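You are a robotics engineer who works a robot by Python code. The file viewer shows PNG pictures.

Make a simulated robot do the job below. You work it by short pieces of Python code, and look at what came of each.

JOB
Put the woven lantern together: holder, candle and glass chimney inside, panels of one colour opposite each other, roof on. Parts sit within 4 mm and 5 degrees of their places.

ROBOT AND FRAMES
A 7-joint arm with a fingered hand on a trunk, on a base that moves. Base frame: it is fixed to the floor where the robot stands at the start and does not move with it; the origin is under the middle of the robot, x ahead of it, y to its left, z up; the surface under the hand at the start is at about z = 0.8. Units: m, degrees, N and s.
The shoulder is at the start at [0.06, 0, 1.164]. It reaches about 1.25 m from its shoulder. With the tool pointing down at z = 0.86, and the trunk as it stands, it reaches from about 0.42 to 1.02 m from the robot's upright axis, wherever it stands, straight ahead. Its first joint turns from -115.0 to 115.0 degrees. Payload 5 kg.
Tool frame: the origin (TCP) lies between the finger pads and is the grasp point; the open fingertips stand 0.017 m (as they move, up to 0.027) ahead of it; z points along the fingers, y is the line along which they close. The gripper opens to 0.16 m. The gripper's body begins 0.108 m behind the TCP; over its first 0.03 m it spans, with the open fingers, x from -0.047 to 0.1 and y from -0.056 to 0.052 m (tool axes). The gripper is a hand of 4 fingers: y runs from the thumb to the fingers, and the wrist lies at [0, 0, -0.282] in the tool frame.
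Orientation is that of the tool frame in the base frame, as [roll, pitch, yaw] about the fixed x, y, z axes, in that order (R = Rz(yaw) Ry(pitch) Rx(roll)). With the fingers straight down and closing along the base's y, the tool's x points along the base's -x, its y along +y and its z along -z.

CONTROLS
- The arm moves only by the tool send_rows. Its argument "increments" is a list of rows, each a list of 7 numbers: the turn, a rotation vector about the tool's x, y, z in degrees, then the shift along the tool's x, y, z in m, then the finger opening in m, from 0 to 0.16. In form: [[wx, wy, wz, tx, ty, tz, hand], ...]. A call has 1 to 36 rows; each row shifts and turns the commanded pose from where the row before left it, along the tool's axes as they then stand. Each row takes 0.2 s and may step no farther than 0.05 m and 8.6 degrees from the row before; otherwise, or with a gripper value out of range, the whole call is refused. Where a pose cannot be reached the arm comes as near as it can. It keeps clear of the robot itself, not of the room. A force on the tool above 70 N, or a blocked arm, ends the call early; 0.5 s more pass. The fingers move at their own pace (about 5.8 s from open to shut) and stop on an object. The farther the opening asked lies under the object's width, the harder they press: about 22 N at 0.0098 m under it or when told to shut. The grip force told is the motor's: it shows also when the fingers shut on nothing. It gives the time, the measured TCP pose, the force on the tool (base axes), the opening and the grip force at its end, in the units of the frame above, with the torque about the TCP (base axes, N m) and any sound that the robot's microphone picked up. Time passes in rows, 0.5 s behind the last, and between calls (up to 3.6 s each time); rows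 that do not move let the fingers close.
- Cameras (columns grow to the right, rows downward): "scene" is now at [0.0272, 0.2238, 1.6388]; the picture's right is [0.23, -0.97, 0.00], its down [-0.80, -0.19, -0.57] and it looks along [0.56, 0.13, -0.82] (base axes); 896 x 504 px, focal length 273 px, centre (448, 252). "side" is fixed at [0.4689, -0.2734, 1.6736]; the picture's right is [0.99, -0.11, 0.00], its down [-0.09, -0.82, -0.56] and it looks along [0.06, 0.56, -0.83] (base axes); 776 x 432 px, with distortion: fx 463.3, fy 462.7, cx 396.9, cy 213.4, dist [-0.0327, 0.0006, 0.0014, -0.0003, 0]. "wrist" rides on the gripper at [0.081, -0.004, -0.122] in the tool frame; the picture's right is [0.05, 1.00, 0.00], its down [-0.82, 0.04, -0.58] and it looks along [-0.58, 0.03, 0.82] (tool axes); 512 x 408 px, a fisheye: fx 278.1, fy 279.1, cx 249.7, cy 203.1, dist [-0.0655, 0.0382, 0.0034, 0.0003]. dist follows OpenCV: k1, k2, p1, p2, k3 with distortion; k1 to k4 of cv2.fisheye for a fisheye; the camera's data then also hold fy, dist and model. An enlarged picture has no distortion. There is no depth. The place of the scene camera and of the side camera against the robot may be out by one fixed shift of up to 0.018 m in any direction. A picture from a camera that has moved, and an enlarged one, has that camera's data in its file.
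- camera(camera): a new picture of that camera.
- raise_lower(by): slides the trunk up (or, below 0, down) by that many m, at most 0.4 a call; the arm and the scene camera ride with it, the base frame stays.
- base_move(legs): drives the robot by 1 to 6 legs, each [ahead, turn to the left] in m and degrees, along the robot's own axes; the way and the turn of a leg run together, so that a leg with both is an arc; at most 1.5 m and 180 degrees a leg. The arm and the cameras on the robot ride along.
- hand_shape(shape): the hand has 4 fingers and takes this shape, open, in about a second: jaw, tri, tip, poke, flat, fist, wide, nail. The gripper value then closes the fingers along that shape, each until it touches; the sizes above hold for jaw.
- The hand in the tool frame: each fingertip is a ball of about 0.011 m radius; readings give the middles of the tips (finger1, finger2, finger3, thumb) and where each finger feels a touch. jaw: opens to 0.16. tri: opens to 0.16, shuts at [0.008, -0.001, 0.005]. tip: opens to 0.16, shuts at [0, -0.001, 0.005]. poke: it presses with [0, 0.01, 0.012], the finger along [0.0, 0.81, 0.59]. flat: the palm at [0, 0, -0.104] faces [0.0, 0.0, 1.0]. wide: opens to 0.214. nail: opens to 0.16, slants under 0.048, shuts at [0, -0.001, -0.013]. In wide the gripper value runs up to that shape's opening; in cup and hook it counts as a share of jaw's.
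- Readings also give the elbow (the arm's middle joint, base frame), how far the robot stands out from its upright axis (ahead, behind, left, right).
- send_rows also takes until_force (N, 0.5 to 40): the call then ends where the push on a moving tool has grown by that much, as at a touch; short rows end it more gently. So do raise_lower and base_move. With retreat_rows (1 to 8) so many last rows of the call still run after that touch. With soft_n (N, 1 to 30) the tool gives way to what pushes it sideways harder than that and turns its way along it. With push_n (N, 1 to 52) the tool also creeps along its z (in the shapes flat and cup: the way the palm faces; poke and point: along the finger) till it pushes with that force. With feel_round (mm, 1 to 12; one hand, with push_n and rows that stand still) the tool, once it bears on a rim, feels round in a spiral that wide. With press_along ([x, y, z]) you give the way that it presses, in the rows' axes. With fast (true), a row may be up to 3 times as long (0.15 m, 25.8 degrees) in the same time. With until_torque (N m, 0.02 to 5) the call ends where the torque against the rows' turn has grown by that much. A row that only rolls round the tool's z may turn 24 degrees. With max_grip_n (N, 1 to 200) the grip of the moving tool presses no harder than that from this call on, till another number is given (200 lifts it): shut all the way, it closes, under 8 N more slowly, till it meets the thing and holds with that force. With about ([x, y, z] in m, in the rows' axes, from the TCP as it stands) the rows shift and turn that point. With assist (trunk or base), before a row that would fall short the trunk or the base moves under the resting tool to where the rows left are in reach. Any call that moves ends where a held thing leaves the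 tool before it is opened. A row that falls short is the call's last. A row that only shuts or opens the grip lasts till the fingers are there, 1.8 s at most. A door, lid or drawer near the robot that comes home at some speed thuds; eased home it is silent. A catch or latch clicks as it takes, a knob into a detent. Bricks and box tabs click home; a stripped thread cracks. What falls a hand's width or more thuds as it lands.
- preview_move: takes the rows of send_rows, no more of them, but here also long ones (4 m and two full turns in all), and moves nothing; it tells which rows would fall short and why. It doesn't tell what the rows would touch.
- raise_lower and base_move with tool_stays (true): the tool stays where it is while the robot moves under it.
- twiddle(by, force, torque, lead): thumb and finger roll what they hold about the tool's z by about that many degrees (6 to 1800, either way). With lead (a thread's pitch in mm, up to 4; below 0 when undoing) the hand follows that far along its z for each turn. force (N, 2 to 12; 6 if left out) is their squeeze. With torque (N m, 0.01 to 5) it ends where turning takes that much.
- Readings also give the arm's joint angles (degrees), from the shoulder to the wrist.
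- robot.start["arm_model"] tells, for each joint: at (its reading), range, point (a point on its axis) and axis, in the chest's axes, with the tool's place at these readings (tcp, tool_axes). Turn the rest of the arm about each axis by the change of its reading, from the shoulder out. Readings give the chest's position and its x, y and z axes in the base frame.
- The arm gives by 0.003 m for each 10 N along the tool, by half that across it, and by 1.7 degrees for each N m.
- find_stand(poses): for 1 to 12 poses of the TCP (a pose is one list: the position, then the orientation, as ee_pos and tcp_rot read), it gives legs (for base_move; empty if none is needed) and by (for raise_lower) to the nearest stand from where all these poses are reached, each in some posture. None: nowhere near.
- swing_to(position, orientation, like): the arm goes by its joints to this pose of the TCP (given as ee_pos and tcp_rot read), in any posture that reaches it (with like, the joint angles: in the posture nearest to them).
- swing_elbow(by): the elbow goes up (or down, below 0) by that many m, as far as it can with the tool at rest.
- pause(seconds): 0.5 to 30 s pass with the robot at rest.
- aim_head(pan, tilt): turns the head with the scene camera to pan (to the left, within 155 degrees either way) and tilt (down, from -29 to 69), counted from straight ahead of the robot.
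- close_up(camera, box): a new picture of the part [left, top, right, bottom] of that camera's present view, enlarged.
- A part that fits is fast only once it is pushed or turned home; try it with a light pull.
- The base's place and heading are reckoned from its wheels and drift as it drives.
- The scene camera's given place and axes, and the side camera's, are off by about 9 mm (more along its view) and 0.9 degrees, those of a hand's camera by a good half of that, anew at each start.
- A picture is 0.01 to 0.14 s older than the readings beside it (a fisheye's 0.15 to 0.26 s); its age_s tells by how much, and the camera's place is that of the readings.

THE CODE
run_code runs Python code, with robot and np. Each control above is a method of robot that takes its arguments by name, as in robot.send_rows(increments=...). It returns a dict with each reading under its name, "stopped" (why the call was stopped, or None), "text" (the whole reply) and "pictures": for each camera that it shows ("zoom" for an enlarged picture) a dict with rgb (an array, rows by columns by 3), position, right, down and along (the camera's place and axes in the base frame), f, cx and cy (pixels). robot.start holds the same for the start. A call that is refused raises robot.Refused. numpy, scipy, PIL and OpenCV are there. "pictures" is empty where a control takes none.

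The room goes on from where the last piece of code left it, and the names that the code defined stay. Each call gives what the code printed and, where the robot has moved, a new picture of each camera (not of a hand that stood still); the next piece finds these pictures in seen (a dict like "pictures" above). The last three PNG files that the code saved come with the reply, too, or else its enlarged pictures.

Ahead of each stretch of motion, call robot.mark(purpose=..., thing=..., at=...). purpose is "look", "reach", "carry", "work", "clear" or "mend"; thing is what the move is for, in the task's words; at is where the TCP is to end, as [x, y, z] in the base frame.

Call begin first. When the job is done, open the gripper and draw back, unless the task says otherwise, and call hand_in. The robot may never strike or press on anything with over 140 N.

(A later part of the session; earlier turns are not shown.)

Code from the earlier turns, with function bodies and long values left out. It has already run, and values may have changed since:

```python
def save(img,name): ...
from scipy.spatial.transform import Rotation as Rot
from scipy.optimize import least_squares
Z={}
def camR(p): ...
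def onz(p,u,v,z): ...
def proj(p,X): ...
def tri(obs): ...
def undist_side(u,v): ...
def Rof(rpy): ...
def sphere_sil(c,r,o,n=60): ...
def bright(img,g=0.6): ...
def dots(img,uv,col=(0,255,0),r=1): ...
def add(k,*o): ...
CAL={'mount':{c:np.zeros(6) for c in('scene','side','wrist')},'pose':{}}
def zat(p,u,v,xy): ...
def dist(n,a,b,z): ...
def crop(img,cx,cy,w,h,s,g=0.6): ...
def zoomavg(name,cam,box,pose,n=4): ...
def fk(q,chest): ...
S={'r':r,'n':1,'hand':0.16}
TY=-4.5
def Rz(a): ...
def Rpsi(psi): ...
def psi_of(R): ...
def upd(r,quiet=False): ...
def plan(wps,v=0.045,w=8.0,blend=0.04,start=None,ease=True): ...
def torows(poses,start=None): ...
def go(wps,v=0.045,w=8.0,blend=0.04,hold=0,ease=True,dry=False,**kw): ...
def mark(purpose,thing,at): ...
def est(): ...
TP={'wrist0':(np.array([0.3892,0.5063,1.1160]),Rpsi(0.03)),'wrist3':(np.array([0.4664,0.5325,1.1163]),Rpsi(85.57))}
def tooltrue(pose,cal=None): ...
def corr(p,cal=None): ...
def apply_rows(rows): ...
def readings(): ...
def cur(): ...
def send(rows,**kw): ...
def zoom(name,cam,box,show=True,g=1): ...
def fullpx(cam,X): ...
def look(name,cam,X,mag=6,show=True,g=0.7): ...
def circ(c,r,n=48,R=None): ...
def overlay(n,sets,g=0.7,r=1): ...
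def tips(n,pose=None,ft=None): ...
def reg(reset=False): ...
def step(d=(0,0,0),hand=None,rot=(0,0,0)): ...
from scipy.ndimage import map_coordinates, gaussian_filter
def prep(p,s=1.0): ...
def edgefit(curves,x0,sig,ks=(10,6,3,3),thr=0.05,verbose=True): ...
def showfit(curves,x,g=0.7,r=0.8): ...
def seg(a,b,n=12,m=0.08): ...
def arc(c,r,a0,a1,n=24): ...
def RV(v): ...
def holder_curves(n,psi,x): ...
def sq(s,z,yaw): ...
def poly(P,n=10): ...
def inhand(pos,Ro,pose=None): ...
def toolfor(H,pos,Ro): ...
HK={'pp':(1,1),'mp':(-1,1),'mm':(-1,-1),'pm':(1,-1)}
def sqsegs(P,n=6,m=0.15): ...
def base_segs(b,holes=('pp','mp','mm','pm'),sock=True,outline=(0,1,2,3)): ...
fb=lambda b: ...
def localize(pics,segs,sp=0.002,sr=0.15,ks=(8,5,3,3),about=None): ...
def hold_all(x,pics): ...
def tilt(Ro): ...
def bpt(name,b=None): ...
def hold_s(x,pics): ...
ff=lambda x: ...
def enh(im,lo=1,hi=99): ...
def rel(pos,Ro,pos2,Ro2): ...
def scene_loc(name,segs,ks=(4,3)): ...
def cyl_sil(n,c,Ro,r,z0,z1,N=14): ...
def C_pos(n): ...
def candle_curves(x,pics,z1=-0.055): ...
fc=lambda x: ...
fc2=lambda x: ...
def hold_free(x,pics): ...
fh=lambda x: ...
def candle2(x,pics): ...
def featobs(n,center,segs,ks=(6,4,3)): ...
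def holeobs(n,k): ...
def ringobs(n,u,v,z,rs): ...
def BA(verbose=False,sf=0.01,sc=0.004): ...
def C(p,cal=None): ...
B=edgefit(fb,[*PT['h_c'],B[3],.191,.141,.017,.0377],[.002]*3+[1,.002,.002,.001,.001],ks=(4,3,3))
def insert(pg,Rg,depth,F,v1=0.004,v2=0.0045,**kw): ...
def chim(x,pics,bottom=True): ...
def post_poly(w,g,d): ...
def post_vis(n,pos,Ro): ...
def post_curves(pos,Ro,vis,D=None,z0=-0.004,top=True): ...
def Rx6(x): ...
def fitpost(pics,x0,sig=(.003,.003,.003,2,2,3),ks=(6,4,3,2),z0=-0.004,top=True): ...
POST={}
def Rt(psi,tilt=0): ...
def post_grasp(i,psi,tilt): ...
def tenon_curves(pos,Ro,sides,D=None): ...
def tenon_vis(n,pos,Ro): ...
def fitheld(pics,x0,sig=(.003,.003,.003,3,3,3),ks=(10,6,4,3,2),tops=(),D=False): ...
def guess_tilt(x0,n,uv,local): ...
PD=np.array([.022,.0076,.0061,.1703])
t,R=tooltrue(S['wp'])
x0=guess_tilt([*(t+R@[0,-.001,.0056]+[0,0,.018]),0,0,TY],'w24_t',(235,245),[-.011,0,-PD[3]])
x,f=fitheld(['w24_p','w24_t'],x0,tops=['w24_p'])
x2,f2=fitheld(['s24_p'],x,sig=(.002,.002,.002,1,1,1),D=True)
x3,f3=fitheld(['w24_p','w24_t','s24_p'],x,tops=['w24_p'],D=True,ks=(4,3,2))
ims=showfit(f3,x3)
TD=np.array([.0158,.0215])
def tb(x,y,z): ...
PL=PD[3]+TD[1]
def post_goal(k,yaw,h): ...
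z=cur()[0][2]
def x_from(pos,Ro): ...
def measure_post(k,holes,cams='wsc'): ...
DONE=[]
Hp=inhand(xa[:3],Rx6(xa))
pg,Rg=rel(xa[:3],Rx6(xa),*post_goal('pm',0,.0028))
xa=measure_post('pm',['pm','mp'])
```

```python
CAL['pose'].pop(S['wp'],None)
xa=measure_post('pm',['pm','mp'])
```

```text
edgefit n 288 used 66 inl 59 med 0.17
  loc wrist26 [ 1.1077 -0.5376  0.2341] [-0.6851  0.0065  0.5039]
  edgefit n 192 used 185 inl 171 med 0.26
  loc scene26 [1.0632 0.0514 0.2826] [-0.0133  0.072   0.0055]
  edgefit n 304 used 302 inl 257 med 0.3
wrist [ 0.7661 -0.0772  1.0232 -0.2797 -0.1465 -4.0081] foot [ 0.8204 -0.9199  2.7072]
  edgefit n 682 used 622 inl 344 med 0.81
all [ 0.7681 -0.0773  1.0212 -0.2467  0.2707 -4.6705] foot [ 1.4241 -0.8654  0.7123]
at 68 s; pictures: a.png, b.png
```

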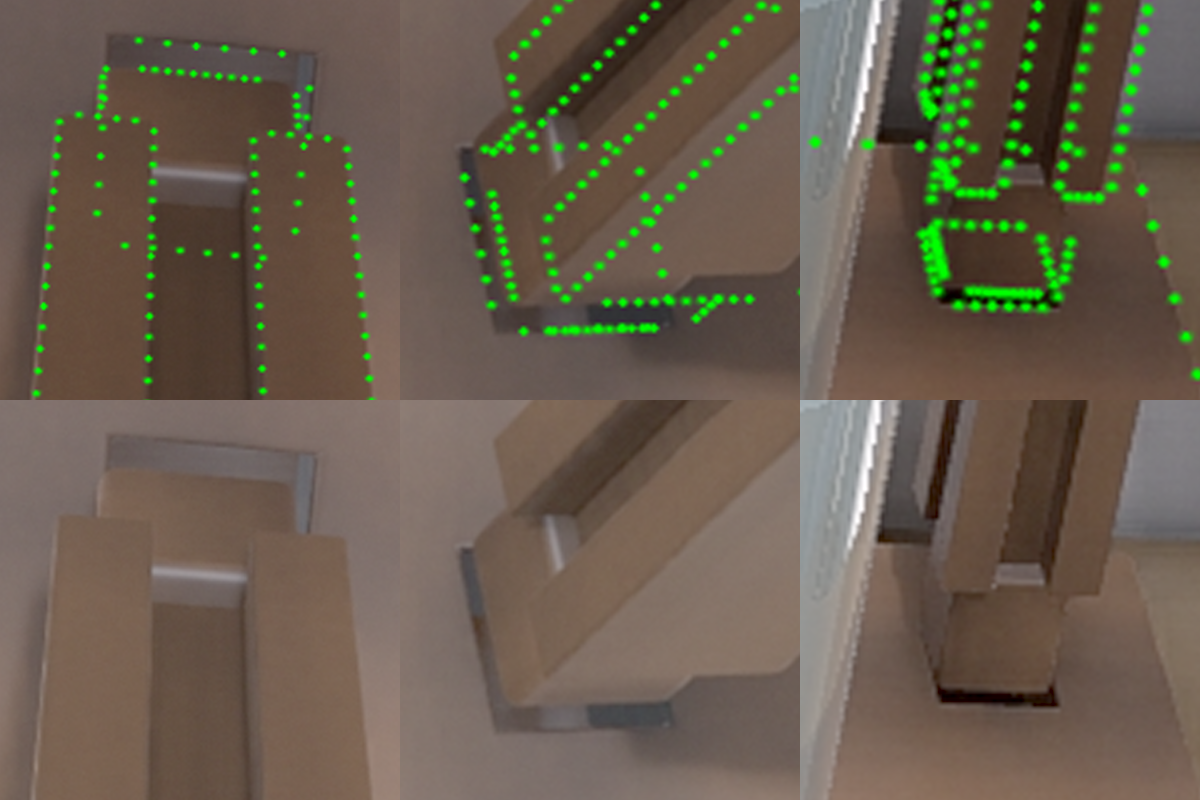

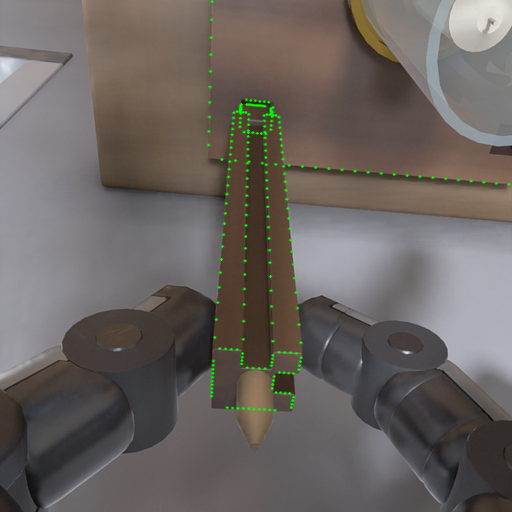

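```python
def settle(s=0.6): upd(robot.pause(seconds=s));reg()
settle()
xa=measure_post('pm',['pm','mp'])
```

```text
# 27 time: 68.6| ee_pos: [0.7648, -0.0748, 1.0082]| tcp_rot: [178.0, 5.8, 176.8]| contact_force: [0.0, -0.4, -1.6]| mean force: [0.08, -0.14, -0.49]| wrist_torque: [0.01, -0.01, 0.03]| opening: 0.0177| grip_force: 21.5| fingertips: [[0.0302, 0.098, 0.0044], [0.0005, 0.0172, 0.0054], [-0.0305, 0.1076, -0.0019], [0.0004, -0.0214, 0.0031]]| touch: [-, [0.0003, 0.0098, 0.0055], -, [-0.0004, -0.012, 0.004]]| joint angles: [21.2, 24.8, 19.5, 89.7, -7.0, 61.1, -87.7]| elbow: [0.2948, -0.0769, 1.432]| robot x, y, heading: [-0.0007, 0.0024, 0.1]| chest position: [-0.0004, -0.001, 0.9955] | stopped None | psi -3.06
  cmd [ 0.7634 -0.075   1.0106] psi -3.06 read-cmd mm [[1.4, 0.2, -2.4], [0.9, -0.5, 0.1], [0.7, -0.9, -1.8]] rot [[0.28, -0.09, 0.06], [0.15, -0.1, 0.14], [0.09, -0.08, -0.05]]
  edgefit n 288 used 66 inl 56 med 0.2
  loc wrist27 [ 0.6693 -0.462  -1.1764] [-0.0214  0.0107  0.0029]
  edgefit n 192 used 187 inl 167 med 0.25
  loc scene27 [1.0368 0.0562 0.3569] [-0.0232  0.0748 -0.005 ]
  edgefit n 304 used 301 inl 253 med 0.27
wrist [ 0.7654 -0.0771  1.0221  0.3536 -0.1968 -4.6139] foot [0.2668 1.3054 1.5199]
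  edgefit n 682 used 680 inl 590 med 0.48
all [ 0.7652 -0.0771  1.0223  0.3835 -0.247  -4.3582] foot [0.2387 1.4381 1.7555]
at 69 s; pictures: scene, wrist, side, a.png, b.png
```

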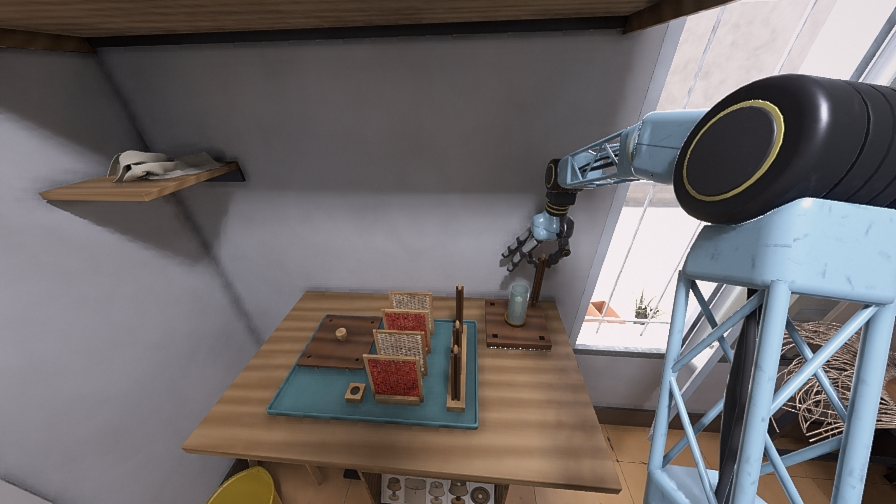

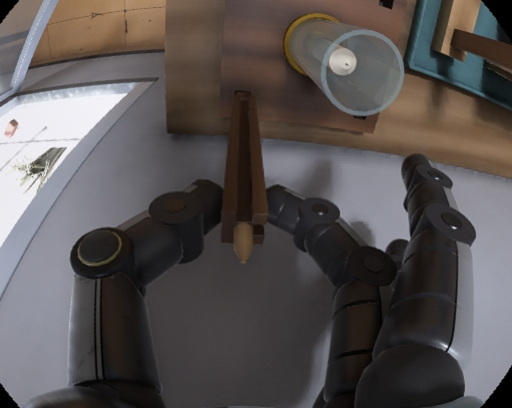

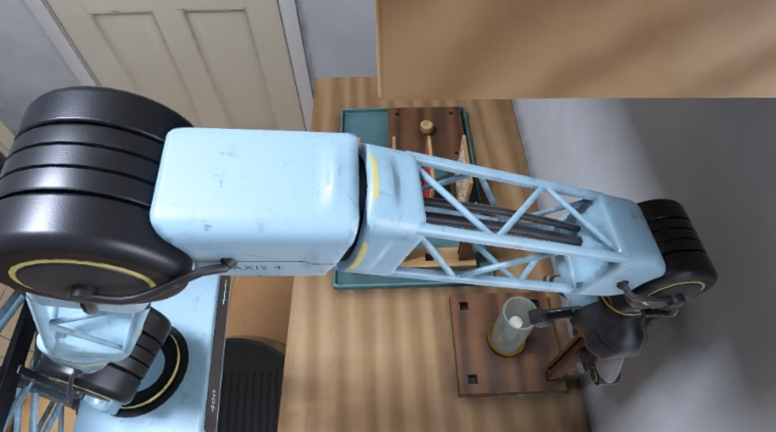

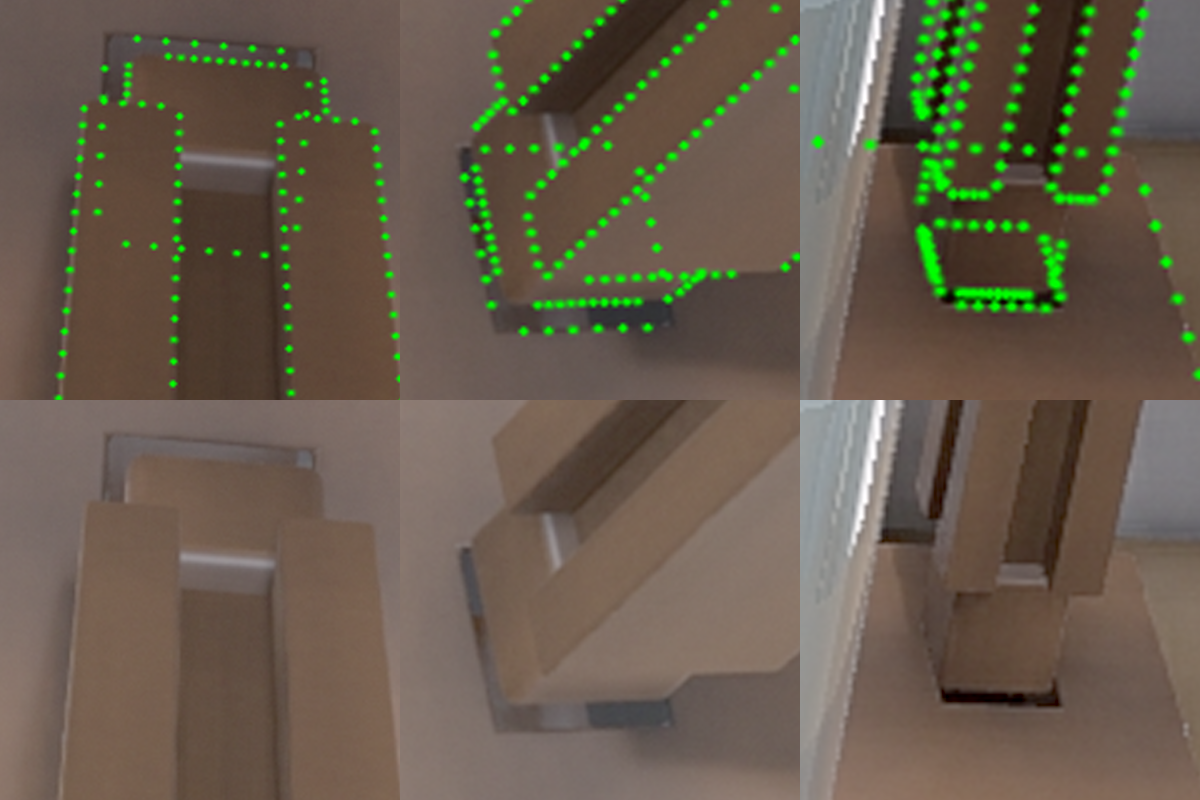

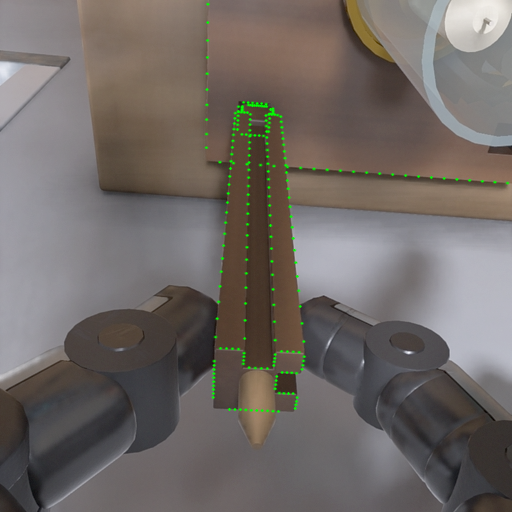

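```python
z0=tooltrue(S['wp'])[0][2]
rows=[step([-0.0002,-0.0014,0]),step()]+[step([0,0,-0.002])]*2+[step([0,0,-0.004])]*6
send(rows,until_force=5)
print('sank',z0-tooltrue(S['wp'])[0][2])
look('s28','side',bpt('h_pm')+[0,0,.02],6)
```

```text
# 28 time: 71.4| ee_pos: [0.7644, -0.0744, 0.9843]| tcp_rot: [178.0, 5.8, 176.8]| contact_force: [0.4, 0.5, 1.3]| wrist_torque: [-0.03, 0.01, -0.01]| opening: 0.0177| grip_force: 21.9| fingertips: [[0.0302, 0.098, 0.0044], [0.0005, 0.0172, 0.0054], [-0.0305, 0.1076, -0.0019], [0.0004, -0.0214, 0.0031]]| touch: [-, [0.0004, 0.0101, 0.0059], -, [-0.0002, -0.0116, 0.0042]]| joint angles: [21.2, 25.7, 19.3, 91.5, -7.3, 58.5, -87.5]| elbow: [0.3025, -0.0783, 1.4267]| joints allow a turn about the tool's z of: [280.0, -40.0]| robot x, y, heading: [-0.0007, 0.0024, 0.1]| chest position: [-0.0005, -0.001, 0.9955]| stopped in row 10: the force on the tool changed by as much as was asked; the commanded pose now lies on the row's line, as far along as the tool got | stopped stopped in row 10: the force on the tool changed by as much as was asked; the commanded pose now lies on the row's line, as far along as the tool got | psi -3.06
  cmd [ 0.7635 -0.0759  0.9858] psi -2.99 read-cmd mm [[0.9, 1.5, -1.5], [-0.1, -0.4, 0.8], [-0.6, -0.6, -0.0]] rot [[0.1, -0.01, -0.01], [0.05, 0.03, -0.01], [-0.16, -0.04, 0.02]]
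sank 0.022667113446353637
at 71 s; pictures: scene, wrist, side, s28.png
```

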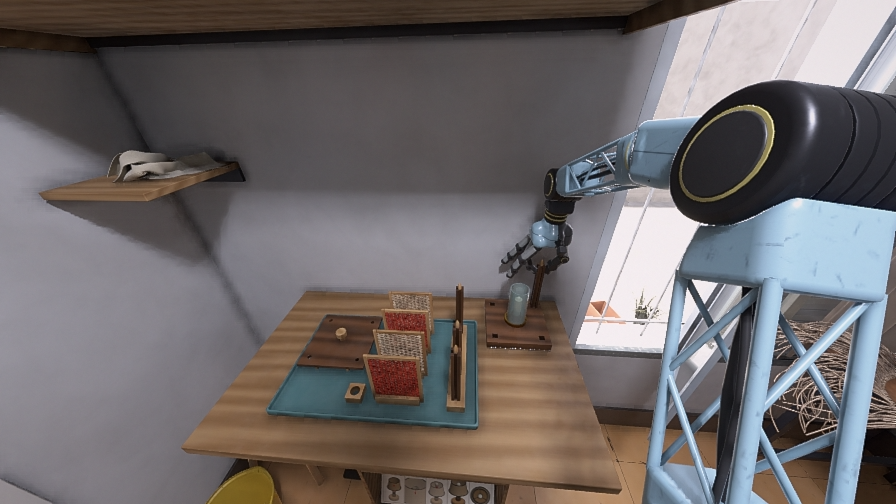

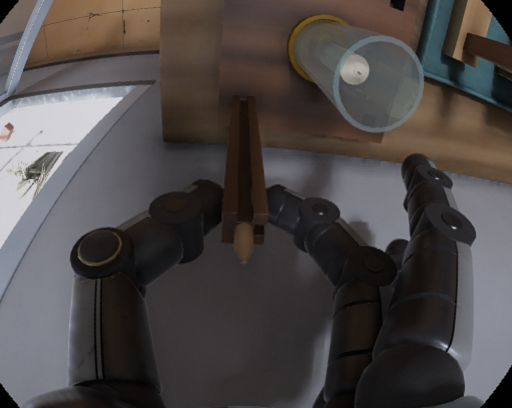

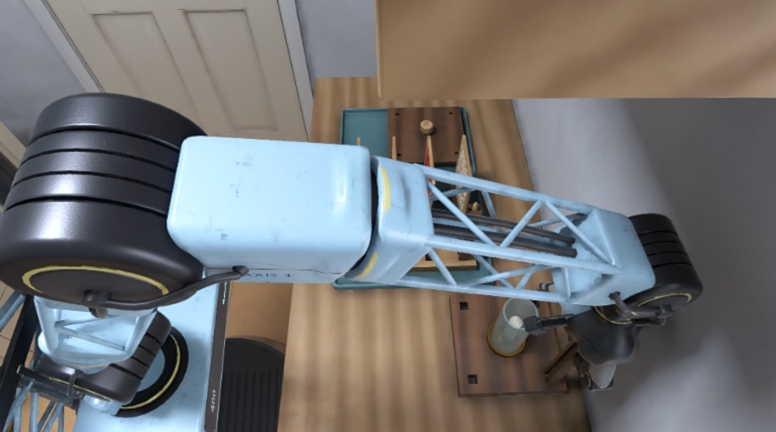

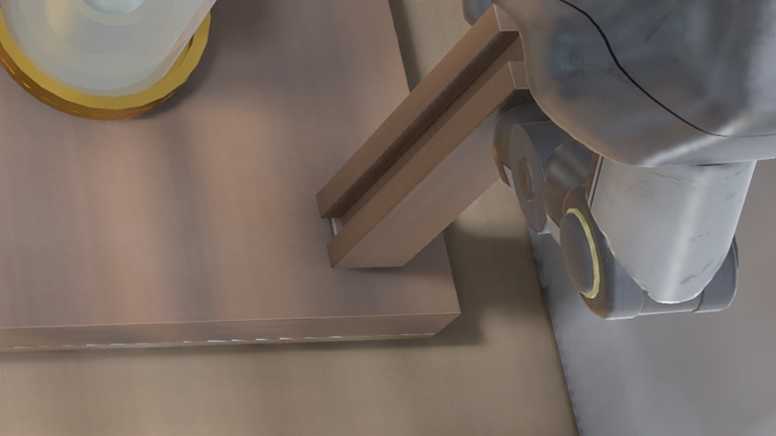

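```python
DONE.append('pm')
ex=Rz(B[3])@[1,0,0];ey=Rz(B[3])@[0,1,0];WALL=B[:3]@ex+B[5]/2+0.060
HPTS=np.array([[.042,.135,-.013],[-.042,.135,-.013],[.02,-.085,-.06],[-.02,-.085,-.06],[-.05,.05,-.11],[-.05,-.04,-.11],[.05,.05,-.11],[.1,.015,-.12],[.1,-.02,-.12],[-.055,0,-.15]])
def wallgap(poses,H=None):
    H=HPTS if H is None else H
    return min(min(WALL-((H@R.T+p)@ex).max(),WALL-(p+R@[0,0,-.282])@ex-0.052) for p,R,*_ in poses)
def gow(wps,H=None,mingap=0.008,**kw):
    g=wallgap(plan(wps,0.01,2,kw.get('blend',.04)),H);print('wall gap',g);assert g>mingap
    return go(wps,**kw)
def reach_post_check(i):
    t,R=tooltrue(S['wp']);n='w%d_p'%S['n']
    look(n,'wrist',t-[0,0,.035],2.3,show=False)
    x,f=fitpost([n],POST[i],sig=(.003,.003,.003,.1,.1,.5),ks=(14,10,6,4,3,2));d=(x[:3]-[0,0,.018]-t)@R;print(x,'in tool',d)
    save(showfit(f,x)[0],'a.png');return d
p,R=cur()
mark('clear','post',p+[0,0,.07])
send([step(hand=0.04)])
pg,Rg=post_grasp(4,-90,6)
mark('reach','post',pg)
gow([(p+[-.004,0,0.075],),(tb(-.02,.03,1.065),Rt(TY-18,6),0.042),(pg+[0,0,.075],Rg),(pg,)],blend=0.03,v=0.035,hold=1)
d=reach_post_check(4)
```

```text
# 29 time: 73.1| ee_pos: [0.7645, -0.0744, 0.9839]| tcp_rot: [178.0, 5.8, 176.8]| contact_force: [-0.4, 0.0, 0.6]| mean force: [-0.07, 0.16, 0.66]| wrist_torque: [0.04, 0.03, 0.0]| opening: 0.0418| grip_force: 0.0| fingertips: [[0.0303, 0.1237, -0.0136], [-0.0003, 0.0302, 0.0064], [-0.0305, 0.121, -0.0111], [0.0004, -0.0325, 0.0034]]| joint angles: [21.2, 25.7, 19.3, 91.5, -7.3, 58.5, -87.5]| elbow: [0.3025, -0.0783, 1.4267]| joints allow a turn about the tool's z of: [280.0, -40.0]| robot x, y, heading: [-0.0007, 0.0024, 0.1]| chest position: [-0.0004, -0.001, 0.9955] | stopped None | psi -2.99
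  cmd [ 0.7635 -0.0759  0.9858] psi -2.99 read-cmd mm [[1.0, 1.5, -1.9], [-0.0, -0.4, 0.8], [-0.6, -0.6, -0.6]] rot [[0.1, -0.01, -0.01], [0.05, 0.03, -0.01], [-0.15, -0.02, 0.02]]
wall gap 0.022792270995597885
# 30 time: 77.4| ee_pos: [0.657, 0.1816, 0.9857]| tcp_rot: [-179.8, 6.2, 85.6]| contact_force: [-1.1, 0.0, -0.5]| wrist_torque: [-0.01, 0.0, 0.01]| opening: 0.0434| grip_force: 0.0| fingertips: [[0.0294, 0.1242, -0.0151], [-0.0002, 0.0319, 0.0054], [-0.0303, 0.1253, -0.0151], [0.0001, -0.0339, 0.0042]]| joint angles: [-10.3, 20.3, 11.7, 98.6, -10.7, 64.8, 30.6]| elbow: [0.268, 0.0477, 1.4475]| joints allow a turn about the tool's z of: [120.0, -220.0]| robot x, y, heading: [-0.0007, 0.0024, 0.1]| chest position: [-0.0004, -0.0008, 0.9955] | stopped None | psi -94.50
  cmd [0.6557 0.1827 0.9883] psi -94.50 read-cmd mm [[1.3, -1.1, -2.6], [0.5, -1.5, -0.7], [0.0, 0.4, -1.9]] rot [[-0.18, 0.21, 0.08], [-0.31, 0.19, 0.13], [-0.4, 0.28, 0.06]]
  edgefit n 164 used 159 inl 97 med 0.59
[ 0.6538  0.1802  1.0008  0.4379 -0.1728 -4.5309] in tool [-0.0013 -0.0023  0.0042]
at 77 s; pictures: scene, wrist, side, a.png
```

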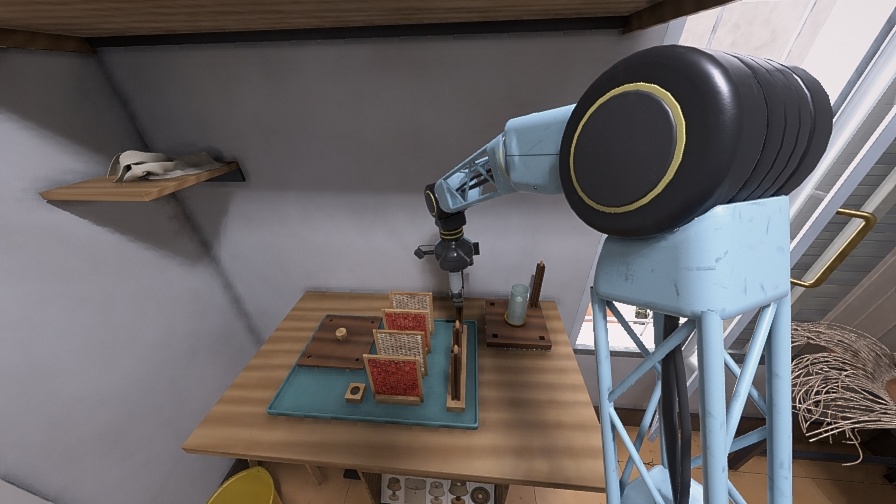

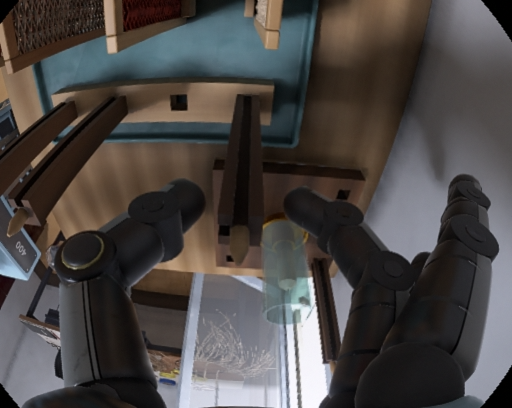

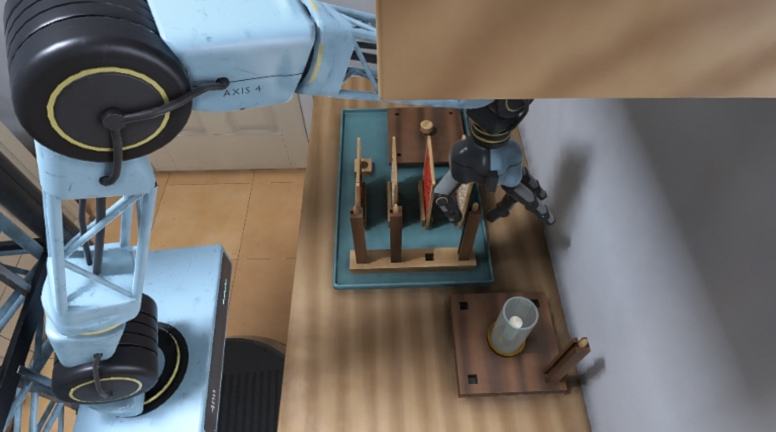

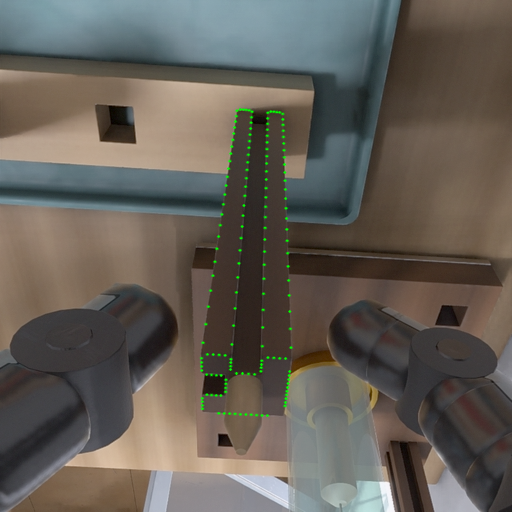

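```python
def score(cs):
    tot=0
    for n,X in cs:
        uv=proj(C(n),X);t=np.gradient(uv,axis=0);t/=np.linalg.norm(t,axis=1,keepdims=True)+1e-9;nr=np.c_[-t[:,1],t[:,0]];L=prep(Z[n])
        g=np.linalg.norm([map_coordinates(L[c],(uv+nr).T[::-1],order=1,mode='nearest')-map_coordinates(L[c],(uv-nr).T[::-1],order=1,mode='nearest') for c in range(3)],axis=0)
        tot+=np.minimum(g,1.0).sum()
    return tot
def post_inhand(yaw):
    t,R=tooltrue(S['wp']);n=S['n']
    look(f'w{n}_p','wrist',t-[0,0,.035],2.3,show=False);look(f'w{n}_t','wrist',t-[0,0,.17],6,show=False)
    best=None
    for a in (-1,0.5,2):
        tl=R[:2,0]*a;x0=np.array([*(t+R@[0,-.001,.005]+[0,0,.018]),*tl,yaw])
        x,f=fitheld([f'w{n}_p'],x0,tops=[f'w{n}_p'],ks=(6,4,3));x,f=fitheld([f'w{n}_p',f'w{n}_t'],x,tops=[f'w{n}_p'],ks=(4,3,2));s=score(f(x))
        if best is None or s>best[0]: best=(s,x,f)
    s,x,f=best;print('inhand',s,x);save(np.hstack(showfit(f,x)),'c.png')
    return inhand(x[:3],Rx6(x)),x
def pick_post(d,k):
    send([[0,0,0,float(d[0]),float(d[1]+.0007),0,0.032],[0,0,0,0,0,0,0.003]])
    assert S['r']['grip_force']>6 and S['r']['opening']>0.015
    mark('carry','post',bpt('h_'+k)+[0,0,.157])
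    go([(cur()[0]+[0,0,0.065],)],v=0.018)
    assert not S['r']['stopped']
    return post_inhand(TY)
Hp,x=pick_post(d,'pp')
assert np.abs(x[3:5]).max()<4
pg,Rg=toolfor(Hp,*post_goal('pp',90,.007));z=cur()[0][2]
gow([(tb(.02,.135,z),Rg),([*pg[:2],z-.008],),(pg,)],blend=0.03,v=0.03,w=7,hold=2)
xa=measure_post('pp',['pp'])
```

```text
# 31 time: 79.5| ee_pos: [0.6565, 0.1806, 0.9853]| tcp_rot: [-179.9, 6.2, 85.6]| contact_force: [1.1, -0.4, 0.3]| wrist_torque: [0.02, 0.03, -0.02]| opening: 0.019| grip_force: 21.8| fingertips: [[0.03, 0.1083, -0.0029], [0.0002, 0.017, 0.0058], [-0.0297, 0.1096, -0.003], [-0.0004, -0.0217, 0.0035]]| touch: [-, [0.0003, 0.0086, 0.0061], -, [-0.0015, -0.012, 0.0027]]| joint angles: [-10.2, 20.2, 11.7, 98.9, -10.7, 64.6, 30.5]| elbow: [0.2665, 0.0444, 1.4457]| joints allow a turn about the tool's z of: [130.0, -220.0]| robot x, y, heading: [-0.0007, 0.0024, 0.1]| chest position: [-0.0004, -0.0008, 0.9955] | stopped None | psi -94.50
  cmd [0.654  0.1815 0.9884] psi -94.50 read-cmd mm [[2.5, -0.9, -3.1], [1.1, -1.7, -2.0], [0.1, 0.9, -2.1]] rot [[-0.19, 0.11, 0.09], [-0.31, 0.2, 0.17], [-0.34, 0.34, 0.05]]
# 32 time: 81.2| ee_pos: [0.6534, 0.1814, 1.0493]| tcp_rot: [-179.9, 6.2, 85.6]| contact_force: [-0.4, -0.1, -1.2]| wrist_torque: [0.03, 0.01, 0.01]| opening: 0.019| grip_force: 21.7| fingertips: [[0.0298, 0.0955, 0.0041], [0.0002, 0.017, 0.0058], [-0.0302, 0.0942, 0.0043], [-0.0004, -0.0217, 0.0035]]| touch: [-, [0.0008, 0.0086, 0.0055], -, [-0.0021, -0.0128, 0.0033]]| joint angles: [-10.1, 17.4, 11.8, 94.3, -9.6, 71.7, 29.1]| elbow: [0.2462, 0.0427, 1.4577]| joints allow a turn about the tool's z of: [140.0, -220.0]| robot x, y, heading: [-0.0007, 0.0024, 0.1]| chest position: [-0.0003, -0.0008, 0.9955] | stopped None | psi -94.50
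  cmd [0.654  0.1815 1.0534] psi -94.50 read-cmd mm [[-0.6, -0.1, -4.1], [-0.3, -1.8, -1.5], [-2.1, 0.6, -2.9]] rot [[-0.19, 0.11, 0.09], [-0.24, 0.09, 0.11], [-0.24, 0.33, 0.05]]
  edgefit n 182 used 175 inl 120 med 0.7
  edgefit n 304 used 296 inl 187 med 0.75
  edgefit n 182 used 176 inl 116 med 0.7
  edgefit n 304 used 296 inl 188 med 0.74
  edgefit n 182 used 176 inl 123 med 0.72
  edgefit n 304 used 296 inl 186 med 0.75
inhand 228.17130582426847 [ 0.6508  0.1793  1.0658  0.4302  0.2307 -2.3067]
wall gap 0.016268549670169774
# 33 time: 85.5| ee_pos: [0.7746, 0.0655, 1.0101]| tcp_rot: [-179.8, 6.6, 173.5]| contact_force: [0.0, 0.1, -0.8]| mean force: [-0.3, 0.07, -0.55]| wrist_torque: [-0.01, -0.03, 0.01]| opening: 0.019| grip_force: 21.7| fingertips: [[0.0298, 0.0955, 0.0041], [0.0002, 0.017, 0.0058], [-0.0302, 0.0942, 0.0043], [-0.0004, -0.0217, 0.0035]]| touch: [-, [0.0001, 0.0087, 0.0058], -, [-0.0009, -0.0135, 0.0031]]| joint angles: [11.8, 25.9, 24.3, 88.7, -14.1, 61.7, -67.6]| elbow: [0.3119, -0.0324, 1.4245]| joints allow a turn about the tool's z of: [260.0, -110.0]| robot x, y, heading: [-0.0007, 0.0024, 0.1]| chest position: [-0.0005, -0.0009, 0.995] | stopped None | psi -6.56
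  cmd [0.7755 0.0653 1.0126] psi -6.56 read-cmd mm [[-0.9, 0.2, -2.5], [-1.4, -2.2, -0.3], [-1.8, -1.1, -1.8]] rot [[-0.3, 0.08, 0.04], [-0.27, 0.03, -0.03], [-0.31, -0.02, 0.0]]
  edgefit n 120 used 32 inl 23 med 0.29
  loc wrist33 [-10.4048  -0.6433  27.5718] [-0.0041  0.0007 -0.    ]
  edgefit n 168 used 161 inl 143 med 0.25
  loc scene33 [0.9891 0.1052 0.4158] [-0.0214  0.0861 -0.0049]
  edgefit n 304 used 301 inl 251 med 0.34
wrist [ 0.7634  0.0612  1.055  -0.3674 -0.362  86.0645] foot [-12.1141  -2.847   34.4619]
  edgefit n 672 used 589 inl 366 med 0.74
all [ 0.7658  0.0612  1.0526 -0.3202  0.11   88.0222] foot [-11.217   -2.7028  32.0166]
at 86 s; pictures: scene, wrist, side, c.png, a.png, b.png
```

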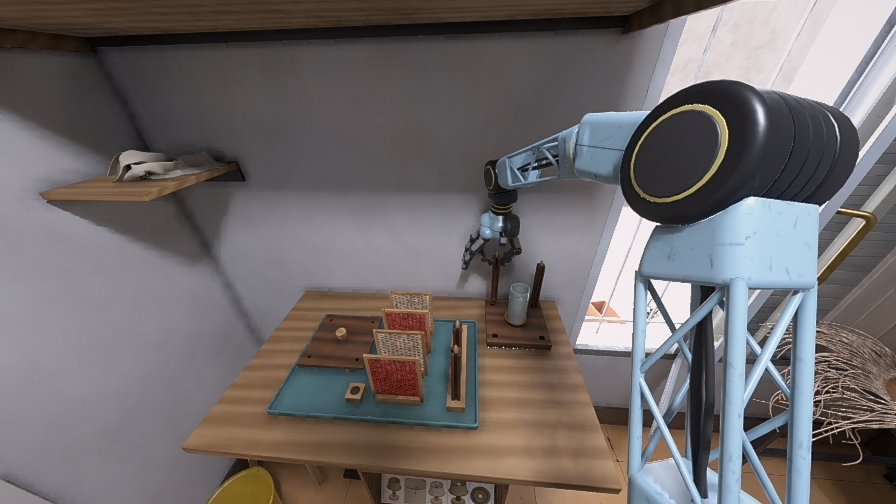

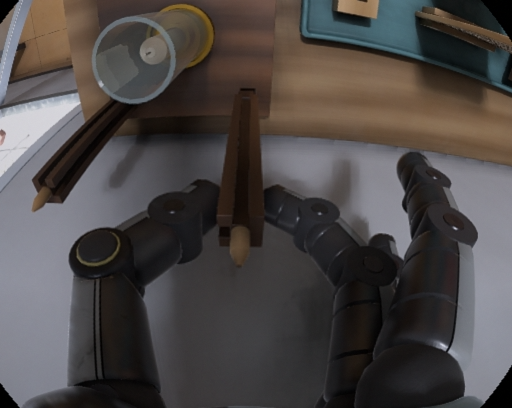

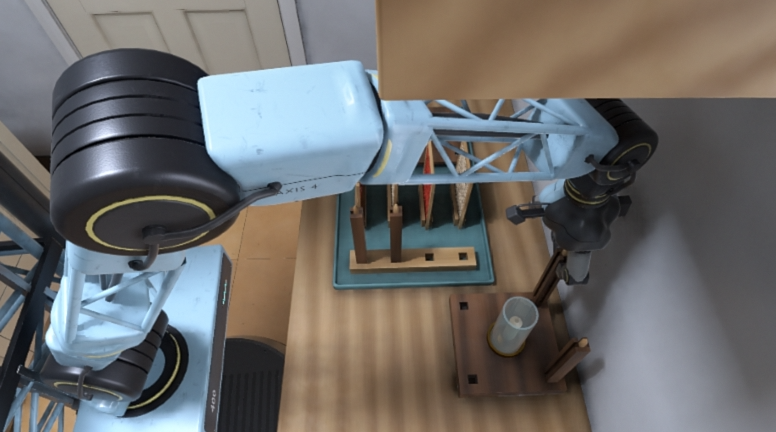

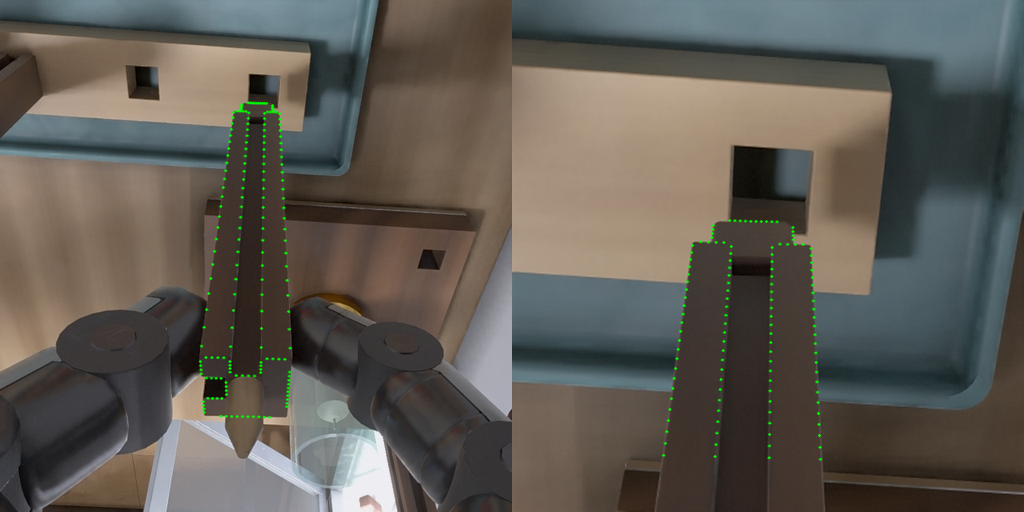

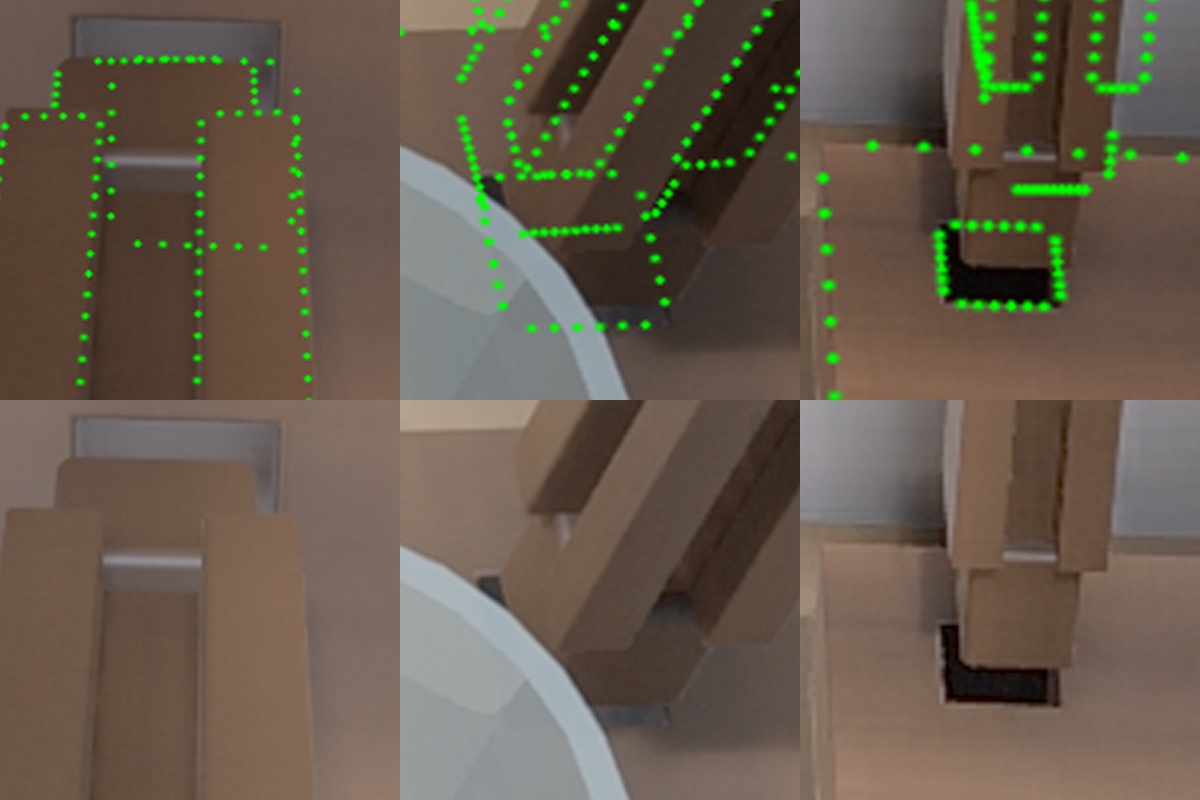

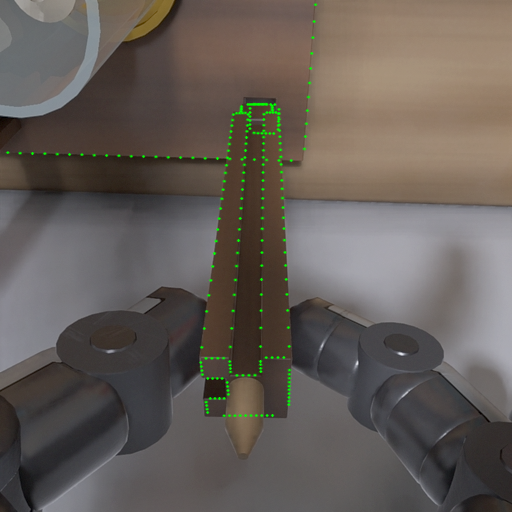

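```python
def edgefit(curves,x0,sig,ks=(10,6,3,3),thr=0.05,verbose=False,xinit=None,pw=2.0):
    x0=np.array(x0,float);x=x0.copy() if xinit is None else np.array(xinit,float);sig=np.array(sig,float);Cs={}
    def cam(n):
        if n not in Cs: c=C(n);Cs[n]=(c['position'],camR(c),c['f'],np.array([c['cx'],c['cy']]))
        return Cs[n]
    def pr(n,X): o,R,f,c=cam(n);q=(X-o)@R.T;return f*q[:,:2]/q[:,2:]+c
    for k in ks:
        M=[]
        for n,X in curves(x):
            uv=pr(n,X);t=np.gradient(uv,axis=0);t/=np.linalg.norm(t,axis=1,keepdims=True)+1e-9;nr=np.c_[-t[:,1],t[:,0]]
            L=prep(Z[n]);s=np.arange(-k-1,k+1.01,0.25);G=0
            for a in (-1.5,0,1.5):
                Q=uv[:,None]+s[None,:,None]*nr[:,None]+a*t[:,None]
                G=G+np.stack([map_coordinates(L[c],[Q[...,1],Q[...,0]],order=1,mode='nearest') for c in range(3)])/3
            g=np.linalg.norm(gaussian_filter(G,(0,0,2),order=(0,0,1)),axis=0)*4
            gw=g*np.exp(-0.5*(s/(1.0*k))**2);pk=np.zeros_like(g,bool);pk[:,1:-1]=(g[:,1:-1]>=g[:,2:])&(g[:,1:-1]>g[:,:-2])
            j=np.argmax(gw*pk,1);gm=(g*pk)[np.arange(len(j)),j]
            H,W=L.shape[1:];ok=(gm>thr)&(uv[:,0]>2)&(uv[:,0]<W-3)&(uv[:,1]>2)&(uv[:,1]<H-3)
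            M.append((uv+s[j][:,None]*nr,nr,ok*np.minimum(1,gm/(3*thr))))
        fs=max(0.7,k/5)
        def raw(x): return np.concatenate([((pr(n,X)-m[0])*m[1]).sum(1) for (n,X),m in zip(curves(x),M)])
        w=np.concatenate([m[2] for m in M])
        def res(x):
            r=raw(x);return np.r_[w*np.sign(r)*fs*np.sqrt(np.log1p((r/fs)**2)),pw*(x-x0)/sig]
        x=least_squares(res,x,x_scale=sig,max_nfev=40).x
    r=raw(x);S['fit']=(len(w),int((w>0).sum()),int(((np.abs(r)<1)&(w>0)).sum()),float(np.median(np.abs(r[w>0])).round(2)))
    if verbose: print('  edgefit',S['fit'])
    return x
def localize(pics,segs,sp=0.002,sr=0.15,ks=(4,3,2),search=None):
    pose=Z[pics[0]]['pose'];wr=pose in TP
    c0=tooltrue(pose)[0] if wr else C(pics[0])['position']
    use=[]
    for n in pics:
        c=C(n);H,W=c['rgb'].shape[:2]
        for X in segs:
            uv=proj(c,X)
            if ((uv>0).all(1)&(uv<[W,H]).all(1)).any(): use.append((n,X))
    f=lambda x:[(n,(X-c0-x[:3])@RV(x[3:])+c0) for n,X in use]
    xi=np.zeros(6)
    if wr:
        ks=(5,3,2);best=-1;pre=[]
        for n in pics:
            c=C(n);XX=[X for m,X in use if m==n]
            if not XX: continue
            t=np.vstack([np.gradient(proj(c,X),axis=0) for X in XX]);t/=np.linalg.norm(t,axis=1,keepdims=True);pre.append((c,np.vstack(XX),np.c_[-t[:,1],t[:,0]]*1.5,prep(Z[n])))
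        for dx in np.arange(-.005,.0051,.0004):
            for dy in np.arange(-.005,.0051,.0004):
                s=0
                for c,X,nr,L in pre:
                    uv=proj(c,X-[dx,dy,0]);s+=np.minimum(np.linalg.norm([map_coordinates(L[k],(uv+nr).T[::-1],order=1,mode='nearest')-map_coordinates(L[k],(uv-nr).T[::-1],order=1,mode='nearest') for k in range(3)],axis=0),1).sum()
                if s>best: best=s;xi[:2]=dx,dy
    x=edgefit(f,np.zeros(6),[sp]*3+[sr]*3,ks=ks,xinit=xi)
    q=CAL['pose'].get(pose,np.zeros(6)); CAL['pose'][pose]=np.r_[q[:3]+x[:3],(Rot.from_rotvec(np.radians(x[3:]))*Rot.from_rotvec(q[3:])).as_rotvec()]
    print('  loc',pose,CAL['pose'][pose][:3]*1000,np.degrees(CAL['pose'][pose][3:]),S['fit'])
def inview(X,m=25):
    u,v=fullpx('wrist',X)[0];return m<u<512-m and m<v<408-m
def measure_post(k,cams='wsc'):
    n=S['n'];hp=bpt('h_'+k);CAL['pose'].pop(S['wp'],None)
    holes=[q for q in HK if q not in DONE and inview(bpt('h_'+q),8)]
    for q in holes: look(f'w{n}_{q}','wrist',bpt('h_'+q),6,show=False)
    t,R=tooltrue(S['wp'])
    look(f'w{n}_p','wrist',t-[0,0,.035],2.3,show=False);look(f'w{n}_b','wrist',B[:3],2.3,show=False)
    localize([f'w{n}_{q}' for q in holes]+[f'w{n}_b'],base_segs(B,holes=holes,sock=False))
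    t,R=tooltrue(S['wp'])
    look(f's{n}_p','side',hp+[0,0,.02],6,show=False);look(f'c{n}_p','scene',(hp+B[:3])/2+[0,0,.03],6,show=False)
    scene_loc(f'c{n}_p',base_segs(B,holes=[q for q in HK if q not in DONE],sock=False))
    xw,f=fitheld([f'w{n}_p',f'w{n}_{k}'],x_from(t+R@Hp[0],R@Hp[1]),tops=[f'w{n}_p'])
    ft=lambda x:(x[:3]+Rx6(x)@[0,0,-PL]-hp)*1000
    print('wrist',xw,'foot',ft(xw),S['fit'])
    pics=[f'w{n}_p',f'w{n}_{k}']+[f'{c}{n}_p' for c in cams[1:]]
    xa,f=fitheld(pics,xw,tops=[f'w{n}_p'],ks=(4,3,2));print('all',xa,'foot',ft(xa),S['fit'])
    ims=showfit(lambda x:f(x)+[(m,X) for m in pics for X in base_segs(B,holes=[k],sock=False)],xa)
    out=[];raw=[]
    for m,im in list(zip(pics,ims))[1:]:
        u,v=proj(C(m),hp+[0,0,.012]);s={'w':2.5,'s':3.2,'c':4}[m[0]];out.append(crop(im,u,v,400/s,400/s,s,1));raw.append(crop(Z[m]['rgb'],u,v,400/s,400/s,s,.55))
    save(np.vstack([np.hstack(out),np.hstack(raw)]),'a.png')
    return xa
xa=measure_post('pp')
```

```text
loc wrist33 [ 1.7241  0.4993 -0.0892] [ 0.0125 -0.0243 -0.0051] (168, 109, 76, 0.46)
  loc scene33 [0.9672 0.1404 0.4767] [-0.0235  0.0887 -0.0039] (168, 158, 139, 0.26)
wrist [ 0.7756  0.0624  1.0272 -0.3462 -0.3612 86.1357] foot [ 0.1231 -1.6441  6.6795] (304, 299, 251, 0.36)
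all [ 0.7741  0.0624  1.0286 -0.3489 -0.6459 85.4769] foot [-0.4037 -1.5728  8.0829] (672, 668, 547, 0.44)
at 86 s; pictures: a.png
```

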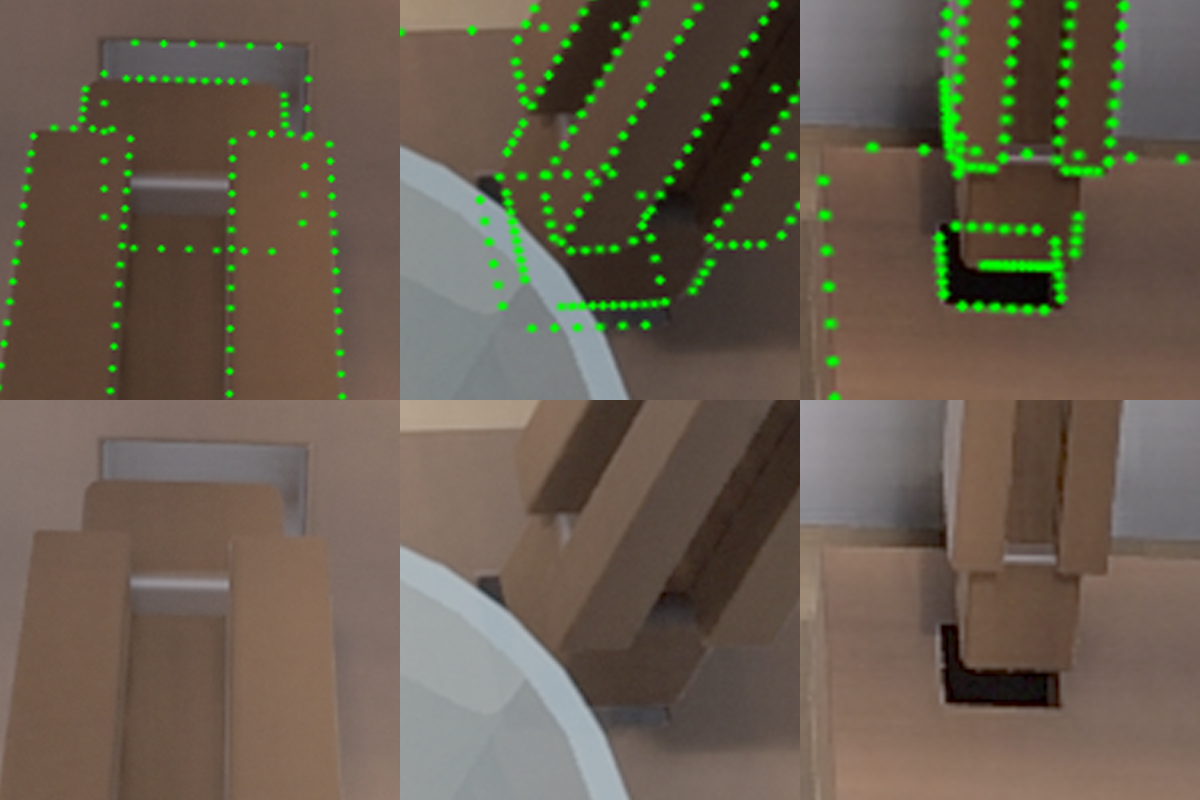

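```python
def foot_of(x,k): return x[:3]+Rx6(x)@[0,0,-PL]-bpt('h_'+k)
def post_in(k,xa):
    e=foot_of(xa,k);z0=TP[S['wp']][0][2]
    rows=([step([-e[0],-e[1],0]),step()] if np.abs(e[:2]).max()>.0004 else [step([-e[0],-e[1],-.001])])+[step([0,0,-0.002])]*2+[step([0,0,-0.004])]*6
    send(rows,until_force=5);s=z0-TP[S['wp']][0][2];print('sank',s,'expected',e[2]+TD[1]);return s>e[2]+TD[1]-.0025
send([step([0.0001,0.0008,-0.0022])]*2+[step()]*2)
xa=measure_post('pp')
if np.abs(foot_of(xa,'pp')[:2]).max()<0.0015: print(post_in('pp',xa))
```

```text
# 34 time: 86.4| ee_pos: [0.7755, 0.0664, 1.0058]| tcp_rot: [-179.8, 6.6, 173.5]| contact_force: [0.2, -0.2, 0.1]| mean force: [0.14, -0.14, -0.48]| wrist_torque: [0.0, 0.01, -0.01]| opening: 0.019| grip_force: 22.2| fingertips: [[0.0298, 0.0955, 0.0041], [0.0002, 0.017, 0.0058], [-0.0302, 0.0942, 0.0043], [-0.0004, -0.0217, 0.0035]]| touch: [-, [0.0, 0.009, 0.006], -, [-0.0014, -0.0122, 0.0027]]| joint angles: [11.6, 26.1, 24.3, 88.9, -14.2, 61.2, -67.4]| elbow: [0.3127, -0.0333, 1.4225]| joints allow a turn about the tool's z of: [260.0, -110.0]| robot x, y, heading: [-0.0007, 0.0024, 0.1]| chest position: [-0.0004, -0.0009, 0.995] | stopped None | psi -6.56
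  cmd [0.7757 0.0669 1.0082] psi -6.56 read-cmd mm [[-0.2, -0.5, -2.4], [-0.7, -1.0, 0.3], [-1.6, -1.2, -1.8]] rot [[-0.3, 0.08, 0.04], [-0.19, -0.09, 0.07], [-0.4, -0.03, -0.08]]
  loc wrist34 [ 0.9519 -0.3436 -0.7545] [ 0.0007 -0.015  -0.0193] (168, 105, 67, 0.52)
  loc scene34 [0.9608 0.1674 0.5362] [-0.0258  0.0829 -0.0105] (168, 154, 134, 0.26)
wrist [ 0.7756  0.0635  1.0224 -0.3677 -0.441  86.0713] foot [ 0.4267 -0.5621  1.9166] (304, 302, 245, 0.41)
all [ 0.7743  0.0636  1.0237 -0.3169 -0.7042 85.5964] foot [ 0.0141 -0.3221  3.1921] (672, 666, 530, 0.48)
# 35 time: 88.9| ee_pos: [0.775, 0.0682, 0.9815]| tcp_rot: [-179.8, 6.6, 173.5]| contact_force: [0.8, -0.1, 0.5]| wrist_torque: [-0.01, 0.0, 0.01]| opening: 0.0191| grip_force: 21.5| fingertips: [[0.0298, 0.0955, 0.0041], [0.0002, 0.017, 0.0058], [-0.0302, 0.0942, 0.0043], [-0.0004, -0.0217, 0.0035]]| touch: [-, [0.0005, 0.0087, 0.0055], -, [-0.0009, -0.0117, 0.0032]]| joint angles: [11.3, 27.1, 23.9, 90.6, -14.8, 58.7, -66.8]| elbow: [0.3189, -0.0368, 1.4197]| joints allow a turn about the tool's z of: [250.0, -110.0]| robot x, y, heading: [-0.0007, 0.0024, 0.1]| chest position: [-0.0004, -0.0009, 0.9949]| stopped in row 9: the force on the tool changed by as much as was asked; the commanded pose now lies on the row's line, as far along as the tool got | stopped stopped in row 9: the force on the tool changed by as much as was asked; the commanded pose now lies on the row's line, as far along as the tool got | psi -6.56
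  cmd [0.7748 0.0674 0.9828] psi -6.53 read-cmd mm [[0.2, 0.8, -1.3], [-0.1, -1.0, 0.8], [-0.1, 1.1, -0.2]] rot [[-0.03, 0.06, 0.01], [0.05, -0.0, 0.06], [-0.03, -0.06, -0.08]]
sank 0.024524837542758804 expected 0.024692096256005804
True
at 89 s; pictures: scene, wrist, side, a.png
```

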